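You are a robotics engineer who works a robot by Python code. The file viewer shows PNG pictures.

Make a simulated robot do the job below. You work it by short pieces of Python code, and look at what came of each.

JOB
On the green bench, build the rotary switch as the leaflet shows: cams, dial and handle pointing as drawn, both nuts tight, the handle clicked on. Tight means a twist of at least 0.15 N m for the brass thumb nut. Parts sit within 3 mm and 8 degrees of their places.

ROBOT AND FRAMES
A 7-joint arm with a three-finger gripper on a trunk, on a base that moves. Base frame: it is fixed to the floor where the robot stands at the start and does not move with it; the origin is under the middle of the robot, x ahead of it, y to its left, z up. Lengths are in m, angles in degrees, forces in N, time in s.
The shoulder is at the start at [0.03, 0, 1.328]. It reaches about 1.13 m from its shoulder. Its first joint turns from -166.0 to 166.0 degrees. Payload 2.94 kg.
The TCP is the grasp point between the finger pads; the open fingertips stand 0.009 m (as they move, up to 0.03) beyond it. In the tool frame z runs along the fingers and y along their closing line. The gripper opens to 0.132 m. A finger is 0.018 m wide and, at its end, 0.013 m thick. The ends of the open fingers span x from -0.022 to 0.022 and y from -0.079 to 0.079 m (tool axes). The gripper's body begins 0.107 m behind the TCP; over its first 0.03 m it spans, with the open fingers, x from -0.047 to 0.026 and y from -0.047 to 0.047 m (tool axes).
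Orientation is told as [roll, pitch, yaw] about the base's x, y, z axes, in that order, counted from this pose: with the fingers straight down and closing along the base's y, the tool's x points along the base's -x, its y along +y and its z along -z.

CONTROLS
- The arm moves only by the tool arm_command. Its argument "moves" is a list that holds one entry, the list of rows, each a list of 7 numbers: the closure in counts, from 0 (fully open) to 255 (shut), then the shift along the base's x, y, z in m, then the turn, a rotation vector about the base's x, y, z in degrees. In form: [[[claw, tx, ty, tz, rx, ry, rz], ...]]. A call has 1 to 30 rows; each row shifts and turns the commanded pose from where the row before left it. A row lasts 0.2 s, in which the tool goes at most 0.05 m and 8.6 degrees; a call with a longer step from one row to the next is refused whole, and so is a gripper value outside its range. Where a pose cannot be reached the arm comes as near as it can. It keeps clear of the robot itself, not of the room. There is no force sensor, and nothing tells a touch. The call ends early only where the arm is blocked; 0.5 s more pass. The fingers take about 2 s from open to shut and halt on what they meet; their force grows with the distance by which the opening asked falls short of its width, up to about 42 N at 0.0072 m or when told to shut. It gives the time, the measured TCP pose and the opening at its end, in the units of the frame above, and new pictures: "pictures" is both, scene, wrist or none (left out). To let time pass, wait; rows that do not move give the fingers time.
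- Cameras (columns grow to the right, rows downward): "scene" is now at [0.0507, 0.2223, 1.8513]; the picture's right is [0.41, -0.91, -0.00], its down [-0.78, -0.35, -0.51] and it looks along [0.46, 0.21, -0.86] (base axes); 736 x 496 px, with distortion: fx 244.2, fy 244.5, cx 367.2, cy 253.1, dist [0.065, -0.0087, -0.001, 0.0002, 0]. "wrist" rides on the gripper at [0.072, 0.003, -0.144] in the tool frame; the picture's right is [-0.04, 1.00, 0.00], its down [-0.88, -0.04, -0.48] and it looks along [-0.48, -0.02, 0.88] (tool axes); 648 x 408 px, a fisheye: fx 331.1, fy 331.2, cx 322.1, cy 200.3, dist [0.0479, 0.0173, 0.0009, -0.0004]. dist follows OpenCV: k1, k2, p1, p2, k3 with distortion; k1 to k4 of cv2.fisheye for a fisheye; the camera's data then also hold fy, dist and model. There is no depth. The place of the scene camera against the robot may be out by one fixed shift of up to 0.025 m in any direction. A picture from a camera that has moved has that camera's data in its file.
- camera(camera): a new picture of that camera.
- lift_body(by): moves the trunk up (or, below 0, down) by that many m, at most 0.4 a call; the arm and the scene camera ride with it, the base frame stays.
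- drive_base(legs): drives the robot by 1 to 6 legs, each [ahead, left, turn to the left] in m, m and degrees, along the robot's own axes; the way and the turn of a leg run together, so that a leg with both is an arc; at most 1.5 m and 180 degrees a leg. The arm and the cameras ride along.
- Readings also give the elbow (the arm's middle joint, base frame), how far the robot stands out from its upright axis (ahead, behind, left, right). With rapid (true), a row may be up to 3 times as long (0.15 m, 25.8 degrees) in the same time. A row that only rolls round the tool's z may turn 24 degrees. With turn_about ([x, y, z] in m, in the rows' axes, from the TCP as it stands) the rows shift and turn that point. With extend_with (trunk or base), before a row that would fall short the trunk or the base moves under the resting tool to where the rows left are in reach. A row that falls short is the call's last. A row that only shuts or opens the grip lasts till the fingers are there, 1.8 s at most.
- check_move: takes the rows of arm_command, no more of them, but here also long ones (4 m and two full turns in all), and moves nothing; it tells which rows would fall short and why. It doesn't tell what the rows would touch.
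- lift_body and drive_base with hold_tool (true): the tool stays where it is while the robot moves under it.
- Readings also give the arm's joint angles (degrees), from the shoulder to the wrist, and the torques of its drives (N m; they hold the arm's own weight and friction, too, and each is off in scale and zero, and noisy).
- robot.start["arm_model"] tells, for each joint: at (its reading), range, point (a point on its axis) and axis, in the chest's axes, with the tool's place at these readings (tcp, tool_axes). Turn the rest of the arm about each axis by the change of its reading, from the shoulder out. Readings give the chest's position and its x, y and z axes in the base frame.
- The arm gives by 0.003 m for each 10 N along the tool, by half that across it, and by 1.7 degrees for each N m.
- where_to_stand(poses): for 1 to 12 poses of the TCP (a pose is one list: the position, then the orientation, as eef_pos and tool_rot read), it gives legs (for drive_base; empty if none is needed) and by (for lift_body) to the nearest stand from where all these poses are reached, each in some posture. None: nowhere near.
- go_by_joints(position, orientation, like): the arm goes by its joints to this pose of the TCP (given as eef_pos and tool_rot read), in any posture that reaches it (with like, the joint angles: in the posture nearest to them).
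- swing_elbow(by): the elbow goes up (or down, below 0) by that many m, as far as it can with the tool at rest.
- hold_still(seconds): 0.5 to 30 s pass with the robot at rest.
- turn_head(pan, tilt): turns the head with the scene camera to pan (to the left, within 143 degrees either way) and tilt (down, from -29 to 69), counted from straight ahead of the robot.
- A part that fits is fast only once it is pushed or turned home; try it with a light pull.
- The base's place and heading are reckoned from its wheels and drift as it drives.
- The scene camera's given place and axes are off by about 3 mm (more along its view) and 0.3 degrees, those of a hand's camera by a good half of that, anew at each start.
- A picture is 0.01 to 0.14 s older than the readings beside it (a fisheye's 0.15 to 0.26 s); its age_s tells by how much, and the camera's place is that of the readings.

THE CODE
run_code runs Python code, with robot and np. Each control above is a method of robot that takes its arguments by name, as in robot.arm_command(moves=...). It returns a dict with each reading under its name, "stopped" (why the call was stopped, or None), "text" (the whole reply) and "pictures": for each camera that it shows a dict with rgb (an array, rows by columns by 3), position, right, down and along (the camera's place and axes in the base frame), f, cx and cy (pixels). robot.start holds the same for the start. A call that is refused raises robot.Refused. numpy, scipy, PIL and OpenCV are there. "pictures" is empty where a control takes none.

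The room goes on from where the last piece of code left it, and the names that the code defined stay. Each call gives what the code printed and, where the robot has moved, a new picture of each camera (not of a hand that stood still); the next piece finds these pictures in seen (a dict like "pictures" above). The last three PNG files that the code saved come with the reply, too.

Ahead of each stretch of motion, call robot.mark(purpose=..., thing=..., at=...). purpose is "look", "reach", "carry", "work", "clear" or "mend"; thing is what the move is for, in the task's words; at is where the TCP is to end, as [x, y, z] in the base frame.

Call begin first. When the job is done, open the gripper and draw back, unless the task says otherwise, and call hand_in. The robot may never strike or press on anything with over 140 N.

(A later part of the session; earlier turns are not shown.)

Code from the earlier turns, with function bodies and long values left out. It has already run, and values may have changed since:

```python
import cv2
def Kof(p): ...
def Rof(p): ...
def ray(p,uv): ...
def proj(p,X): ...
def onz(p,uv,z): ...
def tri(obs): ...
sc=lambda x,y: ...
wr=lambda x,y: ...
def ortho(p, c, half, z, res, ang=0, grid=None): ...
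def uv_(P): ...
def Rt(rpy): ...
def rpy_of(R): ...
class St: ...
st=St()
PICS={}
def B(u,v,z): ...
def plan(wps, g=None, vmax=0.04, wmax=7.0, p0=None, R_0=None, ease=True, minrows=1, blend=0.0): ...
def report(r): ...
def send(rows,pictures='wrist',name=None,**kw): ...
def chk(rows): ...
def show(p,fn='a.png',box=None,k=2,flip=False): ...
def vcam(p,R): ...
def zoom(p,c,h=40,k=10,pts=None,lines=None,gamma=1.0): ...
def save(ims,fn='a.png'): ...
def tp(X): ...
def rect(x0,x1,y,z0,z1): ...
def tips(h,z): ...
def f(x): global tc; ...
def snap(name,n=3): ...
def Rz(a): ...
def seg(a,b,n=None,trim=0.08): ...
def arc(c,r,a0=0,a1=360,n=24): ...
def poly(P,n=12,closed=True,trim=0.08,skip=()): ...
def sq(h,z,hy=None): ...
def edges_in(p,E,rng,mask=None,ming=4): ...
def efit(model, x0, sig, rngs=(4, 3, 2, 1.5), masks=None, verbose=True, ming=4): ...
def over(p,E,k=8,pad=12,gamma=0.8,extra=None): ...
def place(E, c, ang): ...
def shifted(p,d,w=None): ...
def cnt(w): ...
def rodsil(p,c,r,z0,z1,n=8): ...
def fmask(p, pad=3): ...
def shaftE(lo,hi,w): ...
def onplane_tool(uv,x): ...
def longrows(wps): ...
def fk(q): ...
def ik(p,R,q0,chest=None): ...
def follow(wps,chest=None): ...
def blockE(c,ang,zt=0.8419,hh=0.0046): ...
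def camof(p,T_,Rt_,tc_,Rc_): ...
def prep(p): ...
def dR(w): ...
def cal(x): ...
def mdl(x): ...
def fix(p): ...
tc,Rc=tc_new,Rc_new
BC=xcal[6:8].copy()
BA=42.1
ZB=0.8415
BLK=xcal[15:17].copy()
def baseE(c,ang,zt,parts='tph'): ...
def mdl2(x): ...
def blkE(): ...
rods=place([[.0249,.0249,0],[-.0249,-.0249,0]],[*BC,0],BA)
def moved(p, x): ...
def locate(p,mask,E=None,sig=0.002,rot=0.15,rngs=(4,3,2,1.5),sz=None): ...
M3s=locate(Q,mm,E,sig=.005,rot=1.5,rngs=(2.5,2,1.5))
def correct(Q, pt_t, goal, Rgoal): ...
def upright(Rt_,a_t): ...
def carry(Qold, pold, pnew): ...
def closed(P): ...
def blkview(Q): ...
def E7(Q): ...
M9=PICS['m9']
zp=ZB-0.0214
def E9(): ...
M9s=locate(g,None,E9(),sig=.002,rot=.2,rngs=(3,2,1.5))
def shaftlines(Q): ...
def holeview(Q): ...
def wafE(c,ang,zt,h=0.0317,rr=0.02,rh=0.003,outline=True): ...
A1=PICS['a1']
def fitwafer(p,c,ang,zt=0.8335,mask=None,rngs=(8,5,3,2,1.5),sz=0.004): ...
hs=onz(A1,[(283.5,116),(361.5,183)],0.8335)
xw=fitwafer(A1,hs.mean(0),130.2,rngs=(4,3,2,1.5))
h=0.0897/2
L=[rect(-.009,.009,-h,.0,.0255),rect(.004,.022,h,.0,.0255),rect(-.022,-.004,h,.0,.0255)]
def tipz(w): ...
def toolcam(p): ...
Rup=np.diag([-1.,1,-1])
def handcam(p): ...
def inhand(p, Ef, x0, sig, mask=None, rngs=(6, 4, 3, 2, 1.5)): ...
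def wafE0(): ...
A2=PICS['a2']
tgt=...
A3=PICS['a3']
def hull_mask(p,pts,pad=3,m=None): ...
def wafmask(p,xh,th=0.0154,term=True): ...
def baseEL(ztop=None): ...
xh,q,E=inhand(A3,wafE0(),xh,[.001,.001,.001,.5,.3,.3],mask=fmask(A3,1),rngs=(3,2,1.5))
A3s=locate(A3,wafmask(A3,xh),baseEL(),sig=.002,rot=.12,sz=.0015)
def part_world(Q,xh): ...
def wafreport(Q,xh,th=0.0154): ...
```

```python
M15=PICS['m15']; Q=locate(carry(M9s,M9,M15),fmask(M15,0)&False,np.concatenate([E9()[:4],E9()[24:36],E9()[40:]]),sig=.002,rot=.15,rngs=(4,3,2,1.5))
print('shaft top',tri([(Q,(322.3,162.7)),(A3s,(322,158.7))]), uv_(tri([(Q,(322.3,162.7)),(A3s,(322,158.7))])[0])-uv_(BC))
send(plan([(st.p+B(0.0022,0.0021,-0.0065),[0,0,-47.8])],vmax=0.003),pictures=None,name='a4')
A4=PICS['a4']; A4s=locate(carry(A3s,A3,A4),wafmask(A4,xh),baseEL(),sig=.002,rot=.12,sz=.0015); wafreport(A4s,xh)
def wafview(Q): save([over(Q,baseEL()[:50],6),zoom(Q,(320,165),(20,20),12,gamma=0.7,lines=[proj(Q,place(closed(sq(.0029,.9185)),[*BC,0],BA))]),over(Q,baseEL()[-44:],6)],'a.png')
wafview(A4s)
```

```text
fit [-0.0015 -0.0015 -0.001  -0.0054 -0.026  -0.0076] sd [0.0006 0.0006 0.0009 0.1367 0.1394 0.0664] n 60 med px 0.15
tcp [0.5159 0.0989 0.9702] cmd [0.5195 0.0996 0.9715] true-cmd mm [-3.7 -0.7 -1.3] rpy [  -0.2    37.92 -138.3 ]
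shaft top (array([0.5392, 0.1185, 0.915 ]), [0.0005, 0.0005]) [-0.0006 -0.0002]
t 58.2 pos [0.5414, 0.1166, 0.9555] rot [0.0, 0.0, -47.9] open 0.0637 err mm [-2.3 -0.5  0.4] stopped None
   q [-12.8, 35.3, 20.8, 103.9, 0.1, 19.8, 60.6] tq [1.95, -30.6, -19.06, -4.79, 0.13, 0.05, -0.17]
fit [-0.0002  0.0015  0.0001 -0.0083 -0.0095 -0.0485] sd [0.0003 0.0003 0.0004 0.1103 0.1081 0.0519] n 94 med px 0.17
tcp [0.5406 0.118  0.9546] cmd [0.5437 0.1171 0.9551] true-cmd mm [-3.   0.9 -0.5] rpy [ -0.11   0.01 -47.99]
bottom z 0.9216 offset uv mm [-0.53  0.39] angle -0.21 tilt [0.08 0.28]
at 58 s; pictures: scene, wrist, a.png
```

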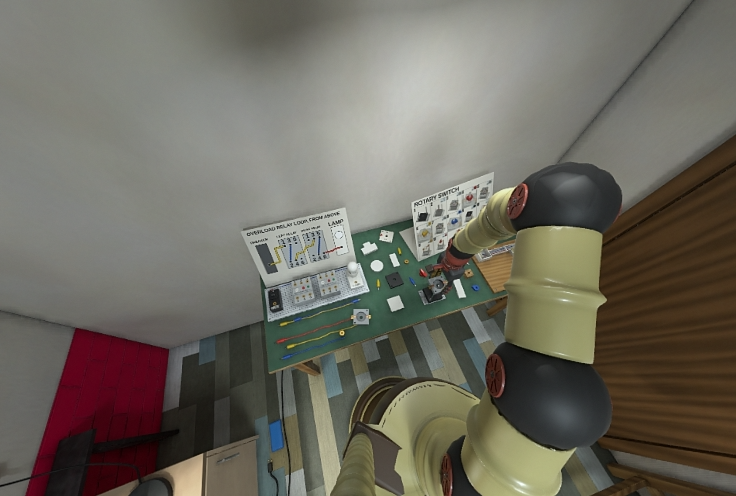

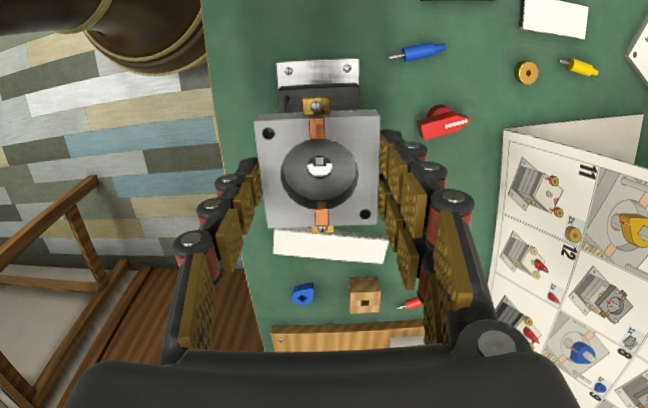

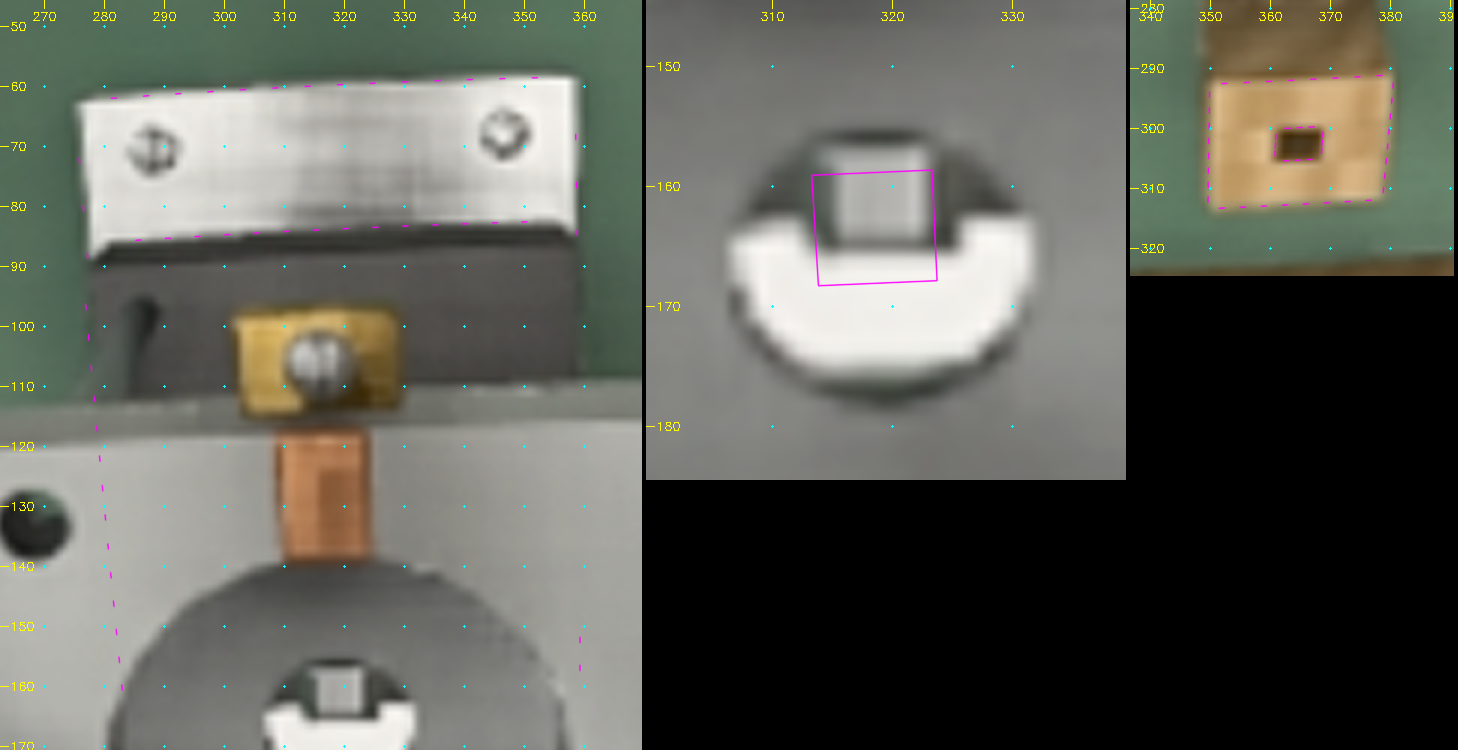

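```python
send(plan([(st.p+B(0.0001,-0.0002,-0.012),)],vmax=0.003),pictures=None,name='a5')
A5=PICS['a5']; A5s=locate(carry(A4s,A4,A5),wafmask(A5,xh),baseEL(),sig=.002,rot=.12,sz=.003,rngs=(6,4,3,2,1.5))
xh2,q,E=inhand(A5,wafE0(),xh,[.001,.001,.002,.5,1,1],mask=fmask(A5,1),rngs=(3,2,1.5)); wafreport(A5s,xh2)
wafview(A5s)
```

```text
t 59.5 pos [0.5412, 0.116, 0.9511] rot [0.0, 0.1, -47.9] open 0.0637 err mm [-2.4 -0.9  8. ] stopped None
   q [-12.7, 36.2, 20.8, 103.1, 0.2, 19.9, 60.4] tq [1.6, -20.5, -13.52, -3.78, 0.24, -0.87, -0.19]
fit [ 0.0005 -0.0007 -0.0003 -0.046  -0.0312  0.0495] sd [0.0002 0.0002 0.0004 0.1099 0.1092 0.0497] n 97 med px 0.21
tcp [0.5416 0.1168 0.9498] cmd [0.5436 0.1169 0.9431] true-cmd mm [-2.  -0.   6.7] rpy [ -0.08   0.08 -47.95]
fit [-0.0013 -0.     -0.0175 89.8705 -0.2176 -0.0892] sd [0.0002 0.0001 0.0004 0.1771 0.4437 0.3971] n 72 med px 0.24
bottom z 0.9169 offset uv mm [0.87 0.28] angle -0.18 tilt [0.21 0.21]
at 60 s; pictures: scene, wrist, a.png
```

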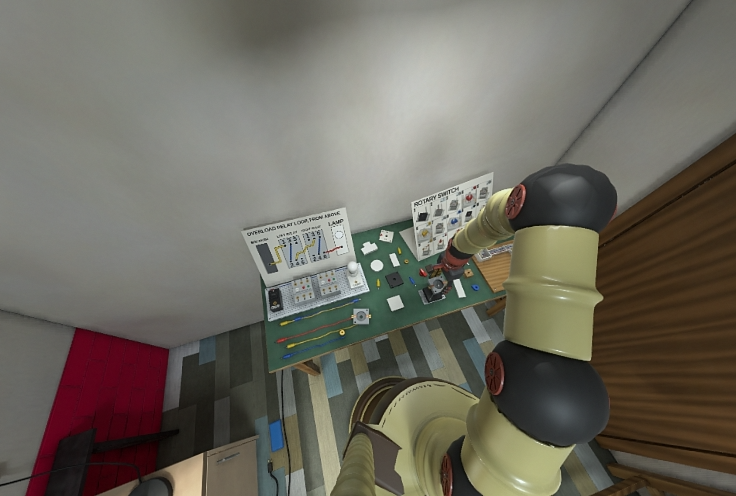

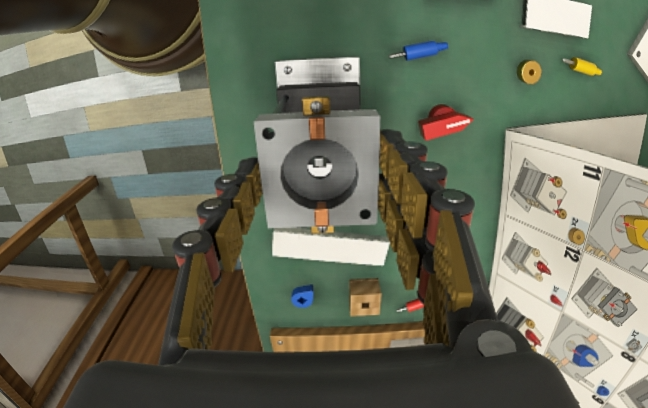

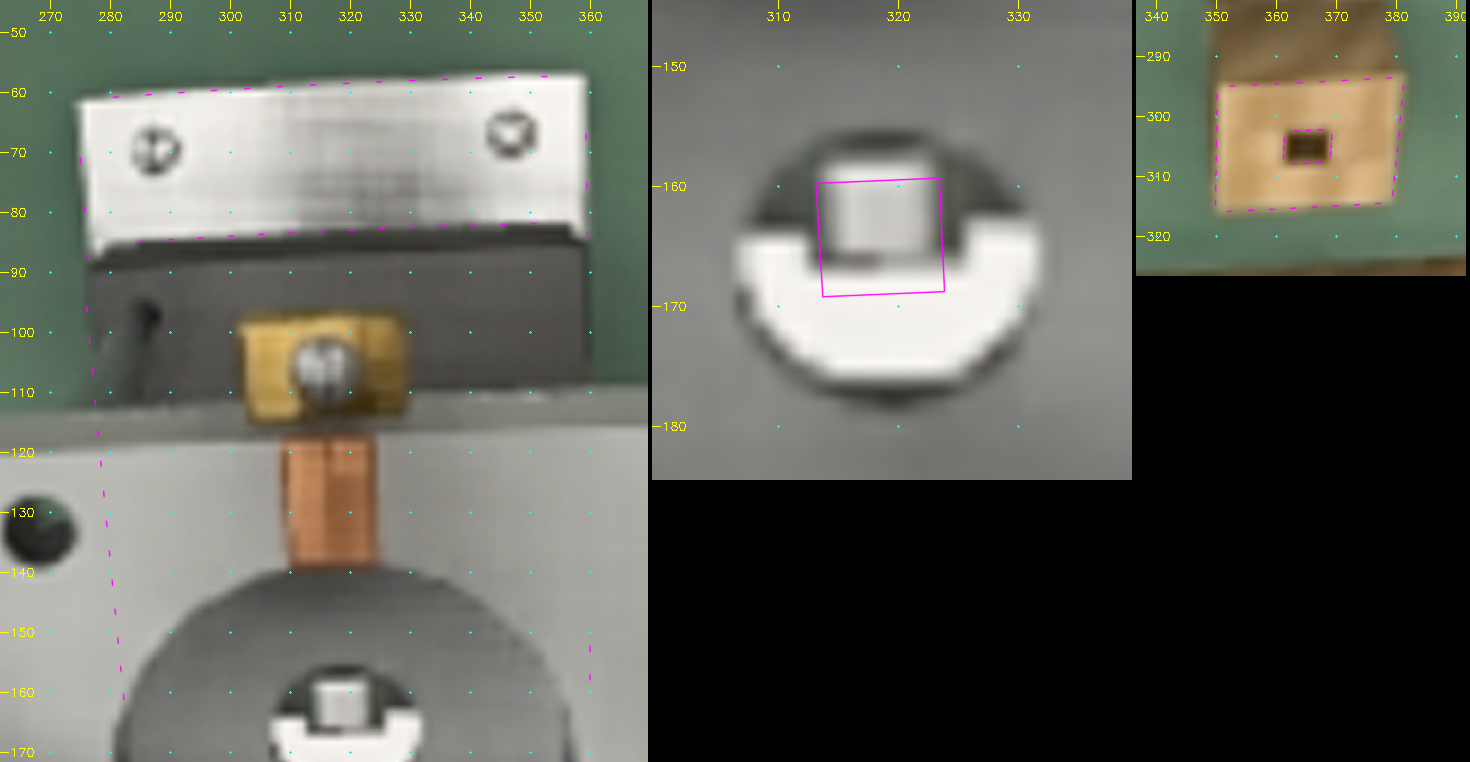

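```python
def wafstep(name,prev,prevs,xh,sz=.003):
    p=PICS[name]; Q=locate(carry(prevs,prev,p),wafmask(p,xh),baseEL(),sig=.002,rot=.12,sz=sz,rngs=(6,4,3,2,1.5))
    x2,q,E=inhand(p,wafE0(),xh,[.001,.001,.001,.5,.5,.5],mask=fmask(p,1),rngs=(3,2,1.5)); wafreport(Q,x2); return p,Q
p1=st.p+[0,0,0.0045]
send(plan([(p1,),(p1+B(-0.0013,-0.0003,0),)],vmax=0.002),pictures=None,name='a6')
A6,A6s=wafstep('a6',A5,A5s,xh)
Er=rodsil(A6s,rods[1],.0024,ZB,0.917,20)
save([zoom(A6s,(278,118),(25,28),14,gamma=0.6,lines=[proj(A6s,Er[:20,0]),proj(A6s,Er[20:,0]),proj(A6s,closed(arc([*rods[1][:2],0.917],.0024)[:,0]))]),zoom(A6s,(320,165),(20,20),12,gamma=0.7,lines=[proj(A6s,place(closed(sq(.0029,.9155)),[*BC,0],BA))])],'a.png')
```

```text
t 60.6 pos [0.5414, 0.1164, 0.9511] rot [-0.2, -0.1, -47.9] open 0.0637 err mm [-1.1 -1.3  3.5] stopped None
   q [-12.8, 35.9, 20.9, 103.3, -0.1, 19.8, 60.8] tq [0.29, -25.77, -15.73, -3.72, 0.33, -0.48, -0.13]
fit [ 0.      0.0003 -0.0014 -0.0044 -0.0143 -0.0324] sd [0.0002 0.0002 0.0004 0.1102 0.109  0.0508] n 96 med px 0.18
tcp [0.5418 0.1174 0.9493] cmd [0.5425 0.1177 0.9476] true-cmd mm [-0.8 -0.3  1.7] rpy [ -0.25  -0.11 -47.97]
fit [-0.0013 -0.     -0.0175 89.8974 -0.1587 -0.1313] sd [0.0001 0.0001 0.0003 0.1596 0.3512 0.318 ] n 72 med px 0.23
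bottom z 0.9164 offset uv mm [0.71 0.71] angle -0.18 tilt [0.14 0.46]
at 61 s; pictures: scene, wrist, a.png
```

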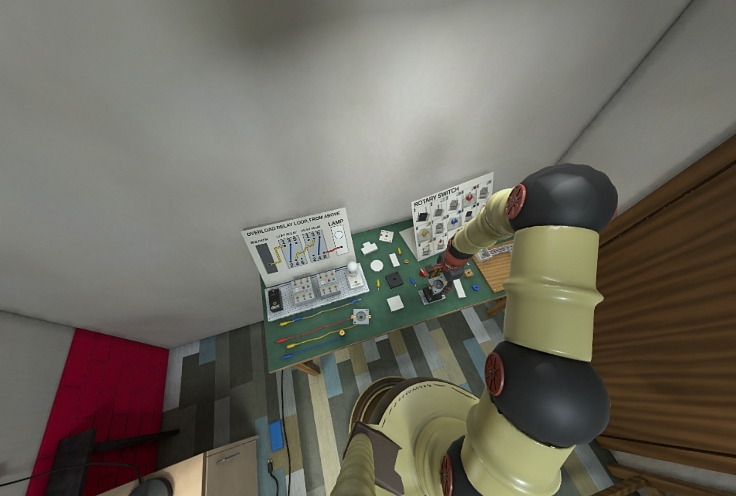

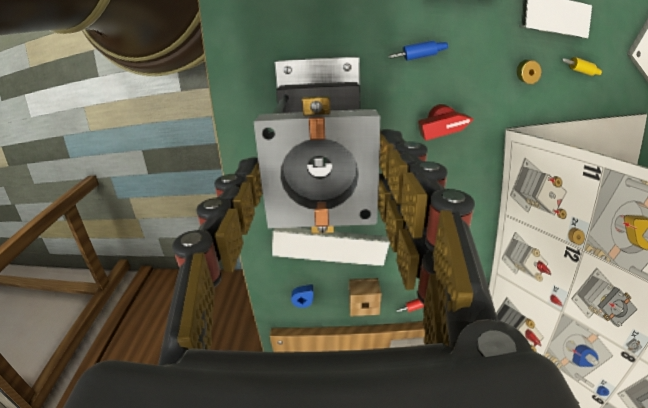

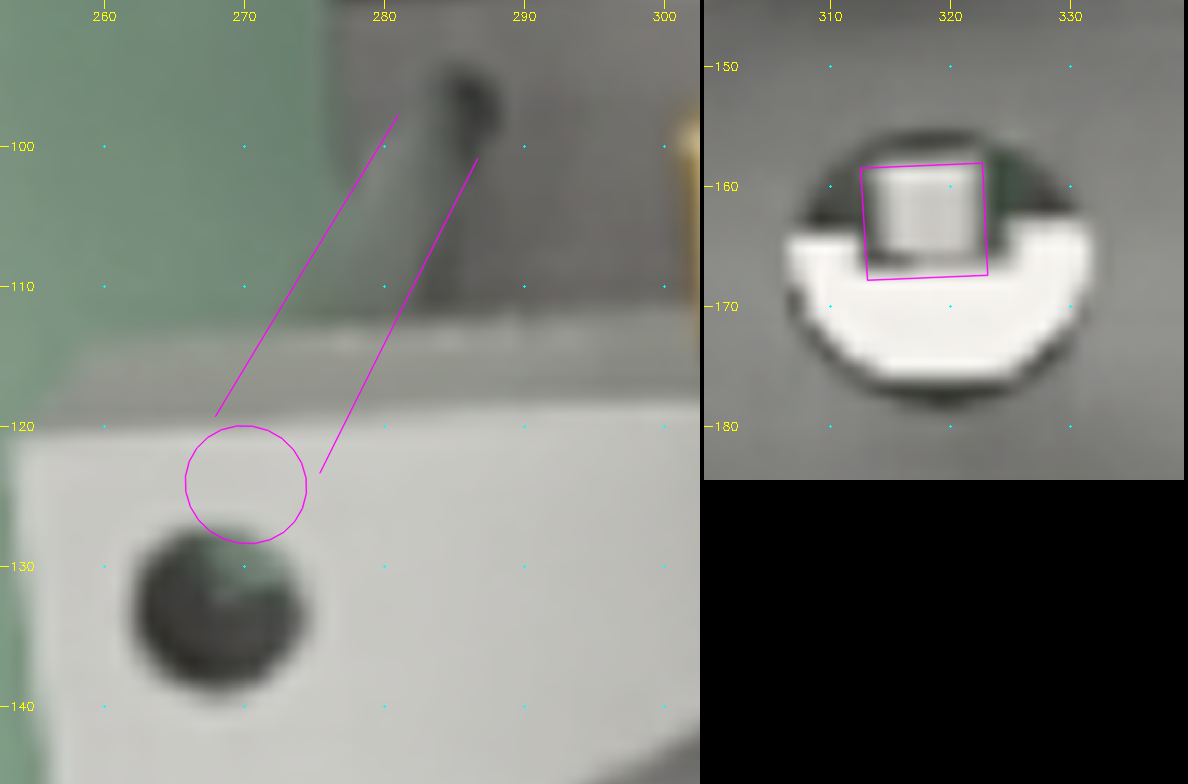

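```python
def holesview(Q,xh,th=0.0154):
    q=handcam(Q); Rp=dR([xh[4],xh[5],0])@Rz(xh[3]-90); ims=[]
    for sgn,r in ((-1,rods[1]),(1,rods[0])):
        # hand frame: part x along hand x
        c=np.array([sgn*.025,sgn*.025,0]); top=closed(arc(c,.0029)[:,0])@Rp.T+xh[:3]; bot=closed(arc(c-[0,0,th],.0029)[:,0])@Rp.T+xh[:3]
        ims.append(zoom(Q,proj(q,top.mean(0))[0]-[0,5],(16,18),16,gamma=0.6,lines=[proj(q,top),proj(q,bot),proj(Q,closed(arc([*r[:2],0.9166],.0024)[:,0]))]))
    return ims
save(holesview(A6s,xh),'b.png')
p1=st.p+[0,0,0.004]
send(plan([(p1,),(p1+B(0.0003,-0.0003,0),)],vmax=0.002),pictures=None,name='a7')
A7,A7s=wafstep('a7',A6,A6s,xh)
save(holesview(A7s,xh)+[zoom(A7s,(320,165),(20,20),12,gamma=0.7,lines=[proj(A7s,place(closed(sq(.0029,.9155)),[*BC,0],BA))])],'a.png')
```

```text
t 61.7 pos [0.5401, 0.1184, 0.9525] rot [0.0, 0.0, -47.9] open 0.0637 err mm [-2.4  1.2  0.9] stopped None
   q [-12.8, 35.5, 21.1, 103.7, 0.2, 19.4, 60.6] tq [2.32, -30.6, -18.66, -4.56, 0.17, 0.05, -0.2]
fit [ 0.0002 -0.0001  0.0001 -0.0222 -0.0248  0.0794] sd [0.0002 0.0002 0.0004 0.1101 0.1072 0.044 ] n 94 med px 0.17
tcp [0.5404 0.1191 0.9501] cmd [0.5425 0.1172 0.9516] true-cmd mm [-2.1  1.8 -1.5] rpy [ -0.03  -0.08 -47.93]
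fit [-0.0013 -0.     -0.0175 89.894  -0.1979 -0.1885] sd [0.0001 0.0001 0.0003 0.1593 0.3513 0.316 ] n 72 med px 0.23
bottom z 0.9172 offset uv mm [-1.46  0.91] angle -0.14 tilt [-0.01  0.35]
at 62 s; pictures: scene, wrist, b.png, a.png
```

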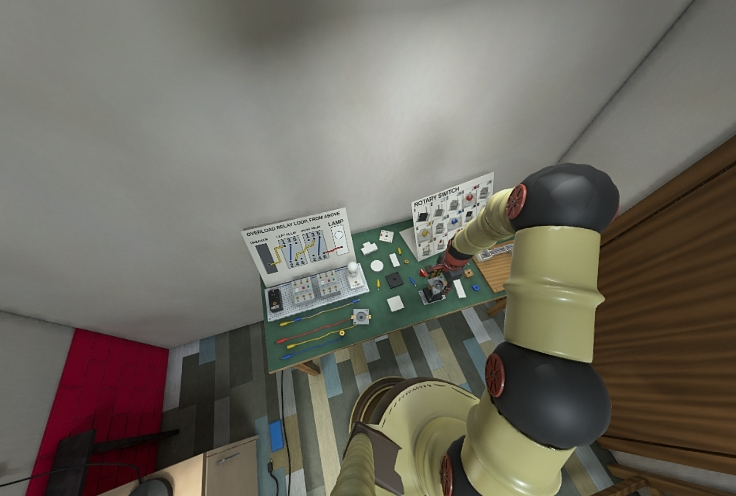

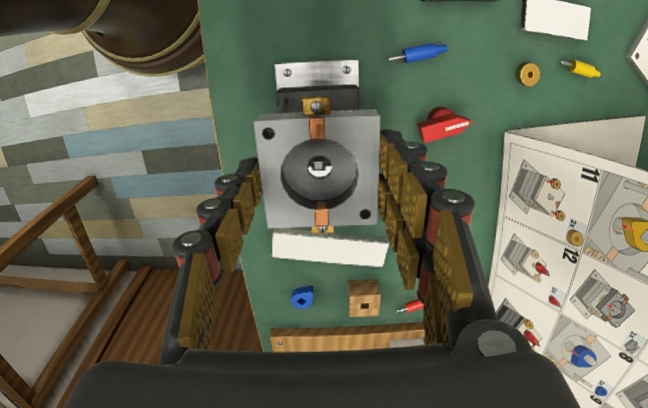

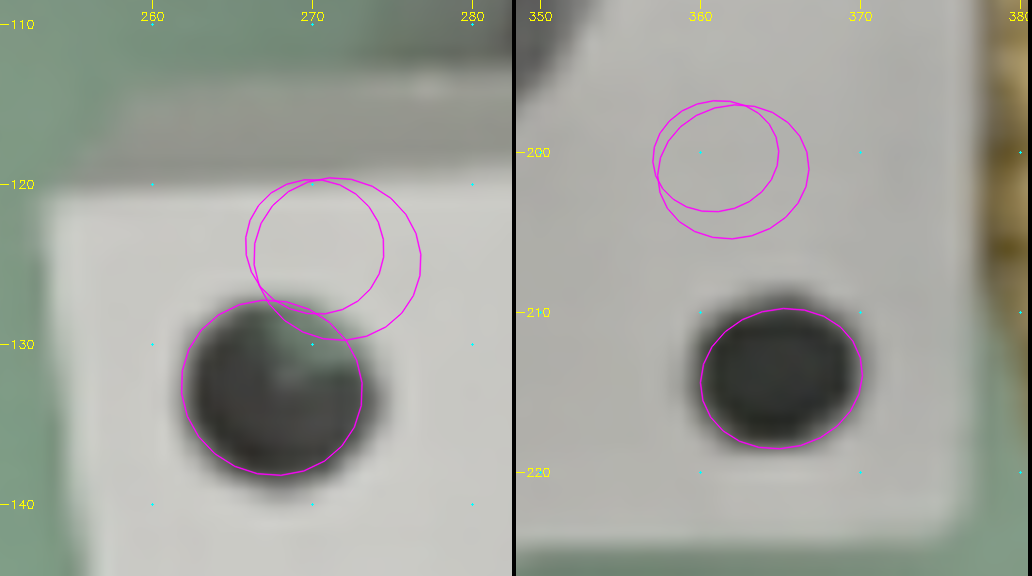

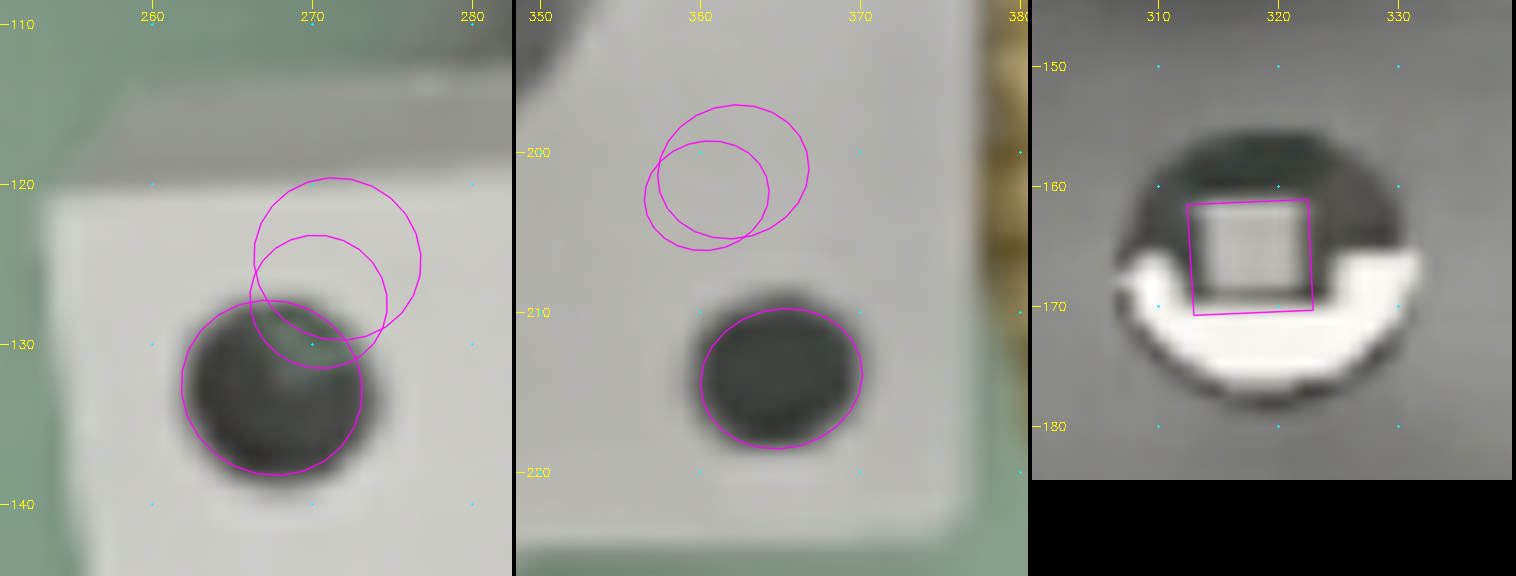

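```python
send(plan([(st.p+B(0.0011,-0.0009,-0.0003),)],vmax=0.002),pictures=None,name='a8')
A8,A8s=wafstep('a8',A7,A7s,xh)
save(holesview(A8s,xh)+[zoom(A8s,(320,165),(20,20),12,gamma=0.7,lines=[proj(A8s,place(closed(sq(.0029,.9155)),[*BC,0],BA))])],'a.png')
```

```text
t 62.5 pos [0.5409, 0.1158, 0.9515] rot [0.0, 0.0, -47.9] open 0.0637 err mm [-1.7 -0.   0.2] stopped None
   q [-12.7, 35.5, 21.1, 103.8, 0.1, 19.3, 60.5] tq [2.27, -29.74, -19.28, -5.13, 0.05, 0.17, -0.22]
fit [-0.0007  0.0005  0.0007  0.0104 -0.0095  0.0072] sd [0.0002 0.0002 0.0004 0.1117 0.1062 0.0472] n 95 med px 0.23
tcp [0.5395 0.1169 0.9496] cmd [0.5426 0.1158 0.9513] true-cmd mm [-3.   1.1 -1.7] rpy [ -0.05  -0.06 -47.89]
fit [-0.0013 -0.     -0.0175 89.8864 -0.1755 -0.1505] sd [0.0001 0.0001 0.0003 0.1593 0.3517 0.3169] n 72 med px 0.23
bottom z 0.9167 offset uv mm [-0.45 -1.15] angle -0.1 tilt [0.03 0.3 ]
at 63 s; pictures: scene, wrist, a.png
```

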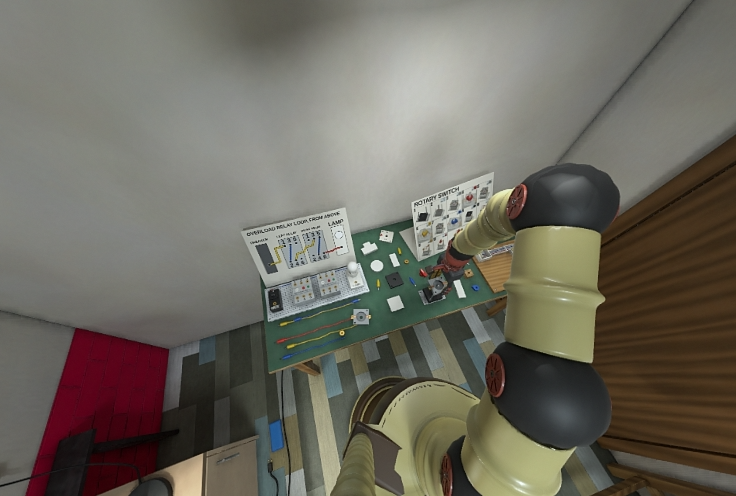

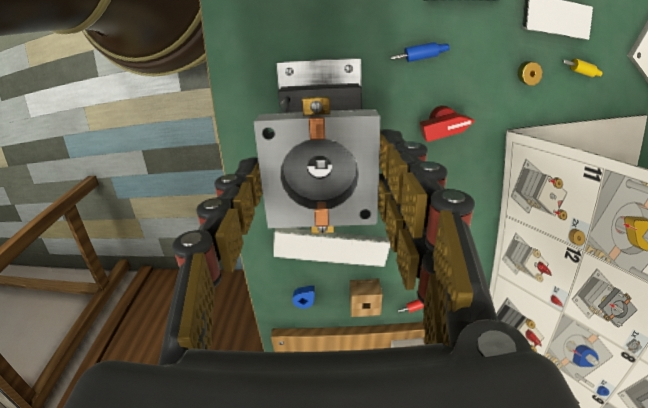

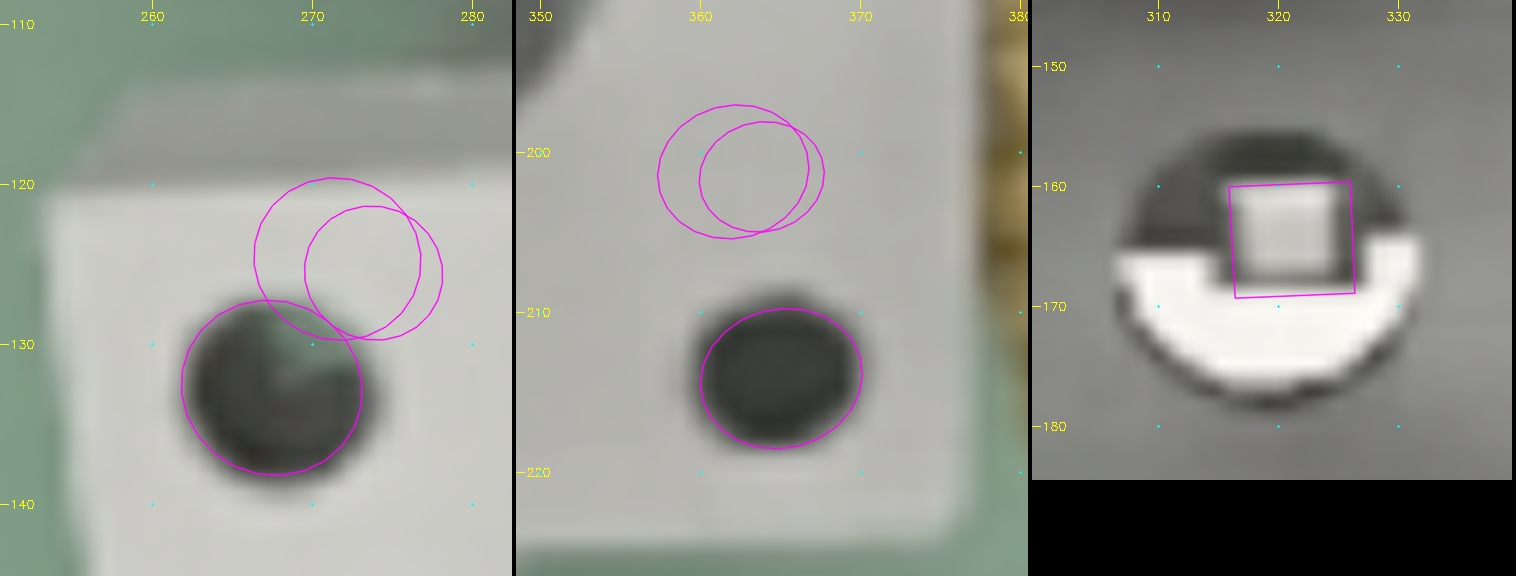

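```python
def wiggle(c,r,dz0,dz1,n=6,a0=0,turns=1):
    # rows: to centre c (command), circle of radius r while sinking from dz0 to dz1, back to the centre
    pts=[np.array(c)+[0,0,dz0]]
    N=n*turns
    for i in range(N+1):
        a=np.radians(a0)+2*np.pi*i/n; pts.append(np.array(c)+B(r*np.cos(a),r*np.sin(a),dz0+(dz1-dz0)*i/N))
    pts.append(np.array(c)+[0,0,dz1]); rows=[];p=st.p
    for q in pts: rows.append([st.g]+[round(float(v),6) for v in q-p]+[0,0,0]); p=q
    return rows
send(wiggle(st.p+B(0.0002,0.0006,0),0.001,-0.0015,-0.004,a0=90),pictures=None,name='a9')
A9,A9s=wafstep('a9',A8,A8s,xh)
save(holesview(A9s,xh)+[zoom(A9s,(320,165),(20,20),12,gamma=0.7,lines=[proj(A9s,place(closed(sq(.0029,.9155)),[*BC,0],BA))])],'a.png')
```

```text
t 64.4 pos [0.541, 0.1153, 0.9471] rot [-0.2, 0.1, -47.9] open 0.0637 err mm [-2.1 -0.8 -0.2] stopped None
   q [-12.6, 36.0, 21.2, 103.4, 0.5, 19.3, 60.1] tq [3.33, -30.46, -20.05, -6.17, 0.02, -0.39, -0.19]
fit [ 0.0007  0.0005  0.0007 -0.0301 -0.031  -0.0001] sd [0.0002 0.0002 0.0004 0.1102 0.109  0.0513] n 95 med px 0.18
tcp [0.5407 0.1176 0.9465] cmd [0.5431 0.1161 0.9473] true-cmd mm [-2.5  1.5 -0.8] rpy [ -0.11   0.02 -47.91]
fit [-0.0013 -0.     -0.0175 89.8975 -0.1993 -0.1828] sd [0.0001 0.0001 0.0003 0.1596 0.3524 0.3169] n 72 med px 0.24
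bottom z 0.9136 offset uv mm [-0.22  0.11] angle -0.11 tilt [0.12 0.33]
at 64 s; pictures: scene, wrist, a.png
```

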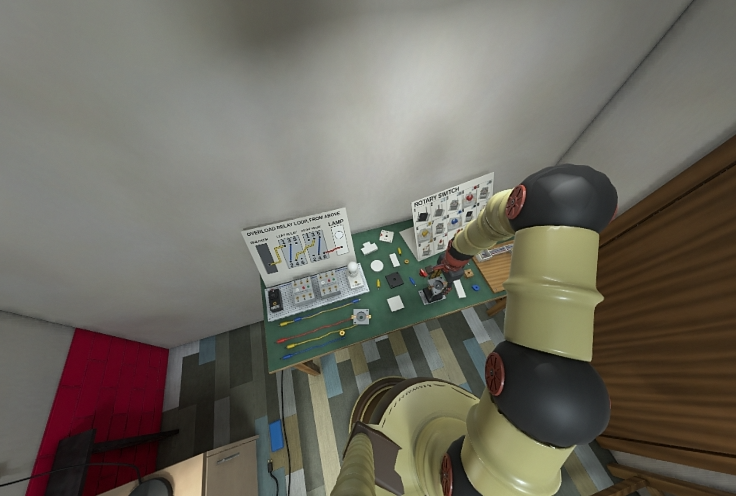

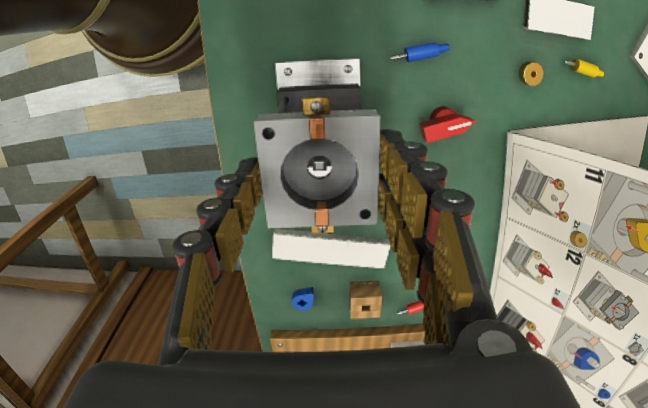

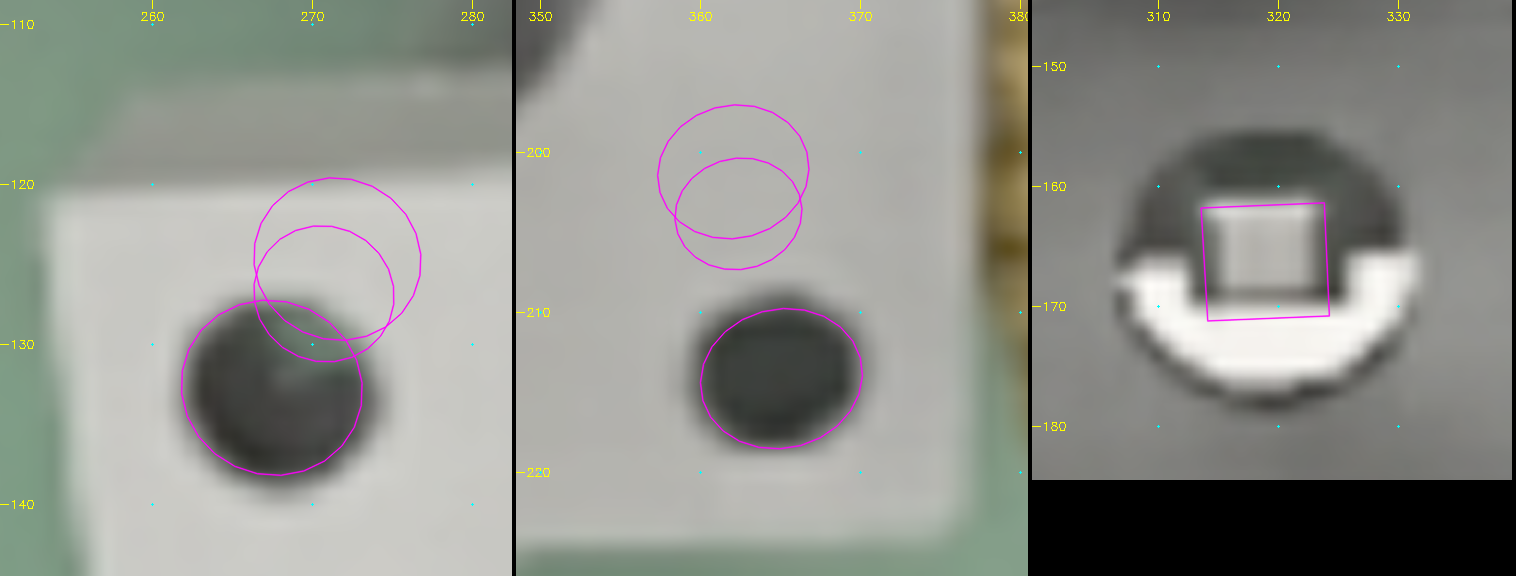

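```python
send(plan([(st.p+[0,0,-0.009],)],vmax=0.004),pictures=None,name='a10')
A10,A10s=wafstep('a10',A9,A9s,xh)
cb,_=wafreport(A10s,xh)
if cb[2]<0.908:
    send(plan([(st.p+[0,0,ZB+0.002-cb[2]],)],vmax=0.01),pictures=None,name='a11')
    A11,A11s=wafstep('a11',A10,A10s,xh)
    wafview(A11s)
```

```text
t 65.4 pos [0.5403, 0.1161, 0.9402] rot [0.0, 0.0, -48.0] open 0.0637 err mm [-2.8  0.   1.9] stopped None
   q [-12.7, 36.7, 21.6, 103.0, 0.2, 18.4, 60.4] tq [2.26, -30.59, -19.1, -4.83, 0.15, -0.13, -0.27]
fit [ 0.0001 -0.0005  0.0002  0.0167  0.0243 -0.0071] sd [0.0002 0.0002 0.0004 0.1104 0.1099 0.0509] n 89 med px 0.2
tcp [0.5401 0.1173 0.9394] cmd [0.5431 0.1161 0.9383] true-cmd mm [-3.   1.3  1.1] rpy [ -0.04  -0.1  -47.95]
fit [-0.0013 -0.     -0.0175 89.8895 -0.1687 -0.1978] sd [0.0001 0.0001 0.0003 0.1612 0.3517 0.3191] n 72 med px 0.25
bottom z 0.9065 offset uv mm [-0.33 -0.44] angle -0.17 tilt [-0.04  0.36]
bottom z 0.9063 offset uv mm [-0.31 -0.46] angle -0.17 tilt [-0.04  0.31]
t 67.4 pos [0.541, 0.1157, 0.8752] rot [0.0, 0.1, -48.0] open 0.0637 err mm [-2.1 -0.4 -0.3] stopped None
   q [-12.7, 44.6, 21.8, 99.7, 0.6, 13.7, 60.0] tq [3.46, -32.23, -19.23, -4.51, -0.17, -0.36, -0.11]
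fit [0.0001 0.     0.002  0.0022 0.0066 0.0222] sd [0.0002 0.0002 0.0007 0.1196 0.1195 0.105 ] n 29 med px 0.22
tcp [0.5407 0.1175 0.8768] cmd [0.5431 0.1161 0.8755] true-cmd mm [-2.4  1.4  1.4] rpy [ -0.07   0.01 -47.93]
fit [-0.0015  0.     -0.017  89.9465 -0.1469  0.1177] sd [0.0001 0.0001 0.0004 0.1707 0.3608 0.3313] n 67 med px 0.25
bottom z 0.8444 offset uv mm [-0.4   0.15] angle -0.08 tilt [0.24 0.05]
at 67 s; pictures: scene, wrist, a.png
```

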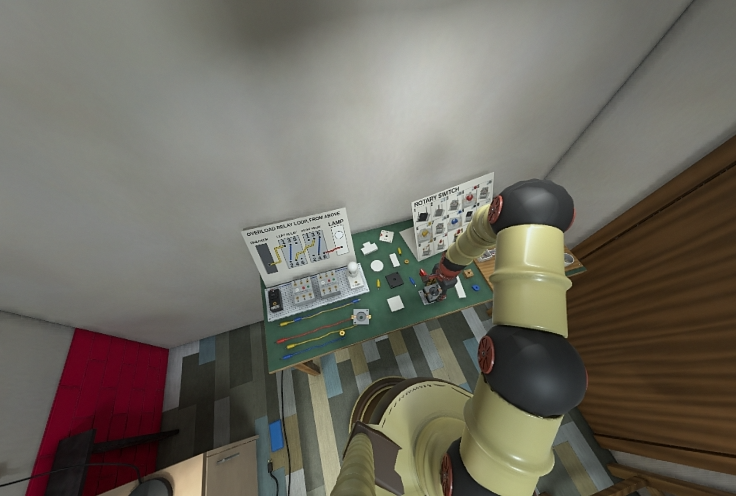

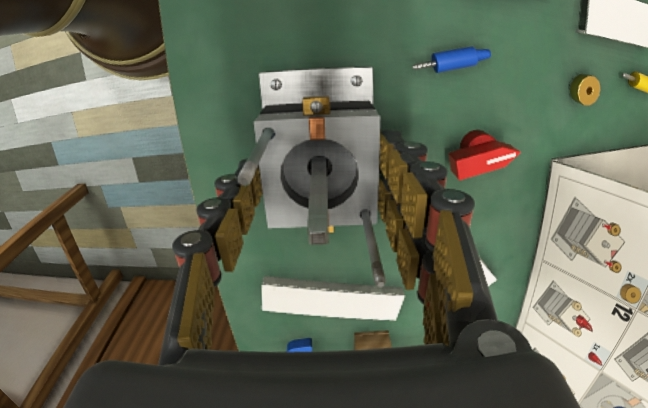

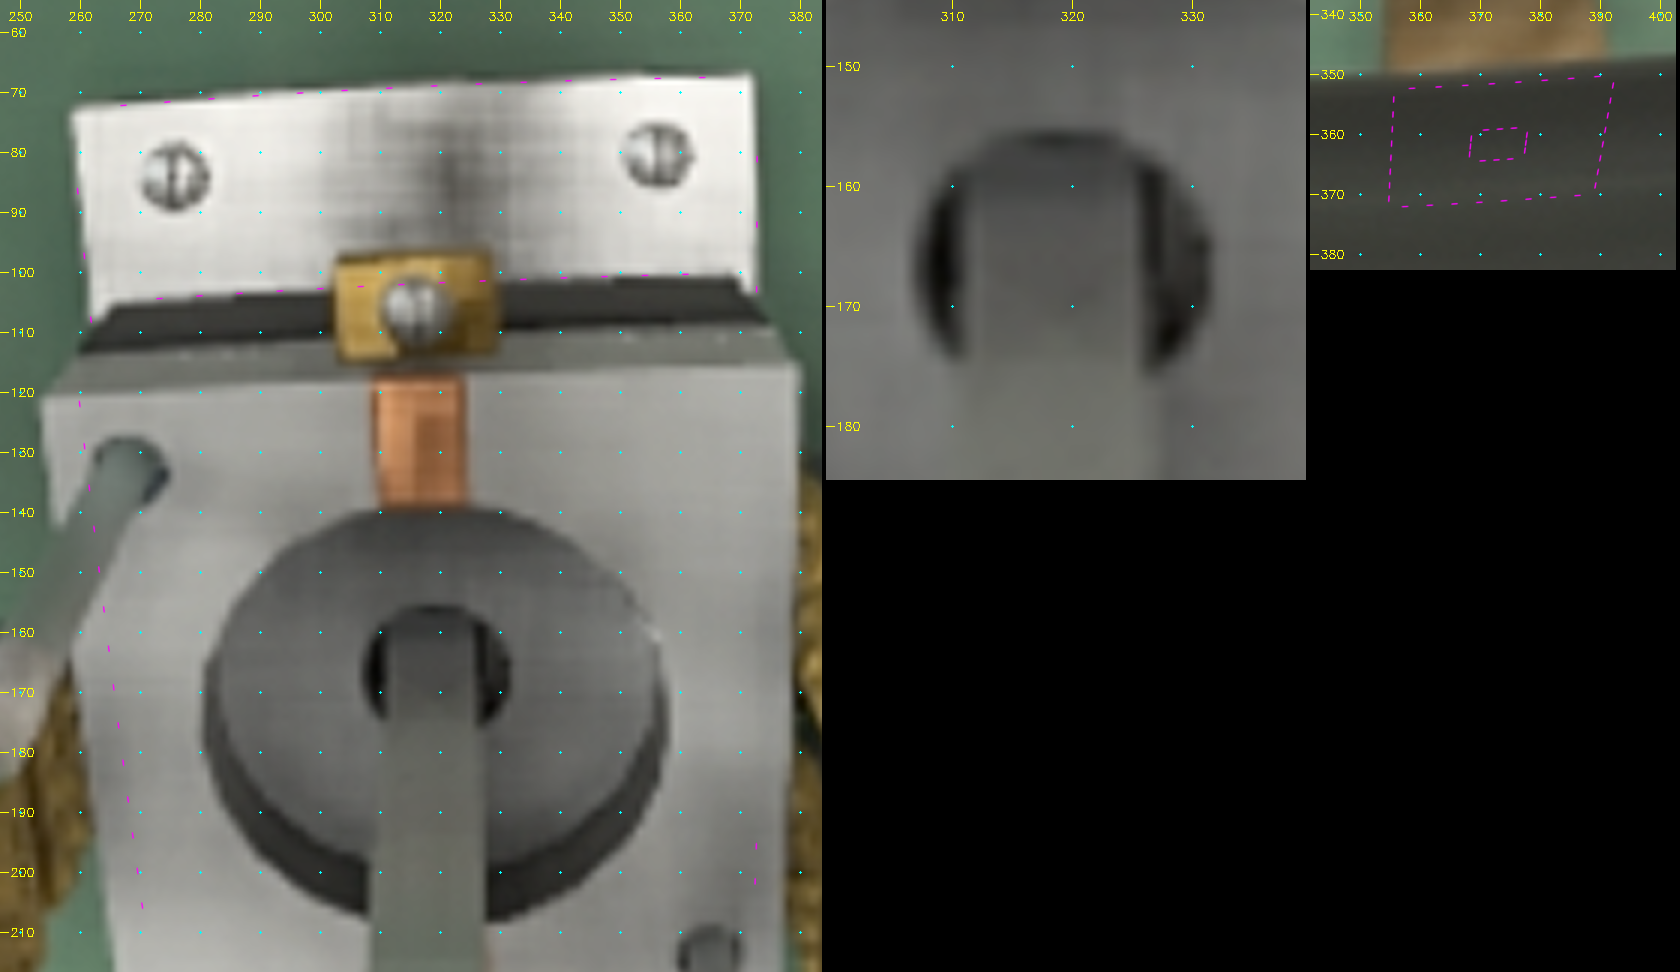

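```python
send(plan([(st.p+[0,0,-0.0045],)],vmax=0.003)+[[cnt(0.078),0,0,0,0,0,0]],pictures=None)
robot.mark(purpose='clear',thing='first wafer',at=list(map(float,st.p+[0,0,0.11])))
send(plan([(st.p+[-0.002,0.001,0.11],)],vmax=0.03),pictures=None,name='a12')
A12=PICS['a12']
E=wafE(BC,BA,ZB+0.0154,.0317,.0206,.0029)
A12s=locate(A12,fmask(A12),np.concatenate([baseEL()[:6],baseEL()[-44:],E]),sig=.002,rot=.12,sz=.002)
xw=fitwafer(A12s,BC,BA,ZB+0.0154,rngs=(3,2,1.5))
save(over(A12s,np.concatenate([E,baseEL()[:30]]),7),'a.png')
Lf=PICS['leaf']
save([zoom(Lf,(75,141),(38,14),11),zoom(M3s,(551,56),(36,16),11)],'b.png')
```

```text
t 68.8 pos [0.5408, 0.1152, 0.8715] rot [-0.2, -0.1, -48.0] open 0.0779 err mm [-2.3 -0.9  0.5] stopped None
   q [-12.7, 45.1, 21.9, 99.3, -0.2, 13.5, 60.8] tq [2.28, -30.98, -18.51, -3.83, 0.18, 0.16, -0.22]
t 70.3 pos [0.5383, 0.116, 0.9835] rot [-0.1, -0.2, -48.0] open 0.0779 err mm [-2.8 -1.1  2.5] stopped None
   q [-12.9, 32.6, 19.4, 106.0, -0.3, 21.7, 61.0] tq [1.87, -28.44, -18.89, -5.56, 0.1, 0.17, -0.17]
fit [-0.0007  0.0005 -0.0055  0.0109 -0.1105  0.125 ] sd [0.0002 0.0002 0.0004 0.1061 0.0952 0.043 ] n 144 med px 0.23
tcp [0.5375 0.1169 0.9773] cmd [0.5411 0.1171 0.981 ] true-cmd mm [-3.6 -0.2 -3.7] rpy [ -0.05  -0.23 -47.79]
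fit [ 0.5396  0.1185 42.4661  0.8581] sd [0.0001 0.0001 0.1819 0.0005] n 93 med px 0.2
at 70 s; pictures: scene, wrist, a.png, b.png
```

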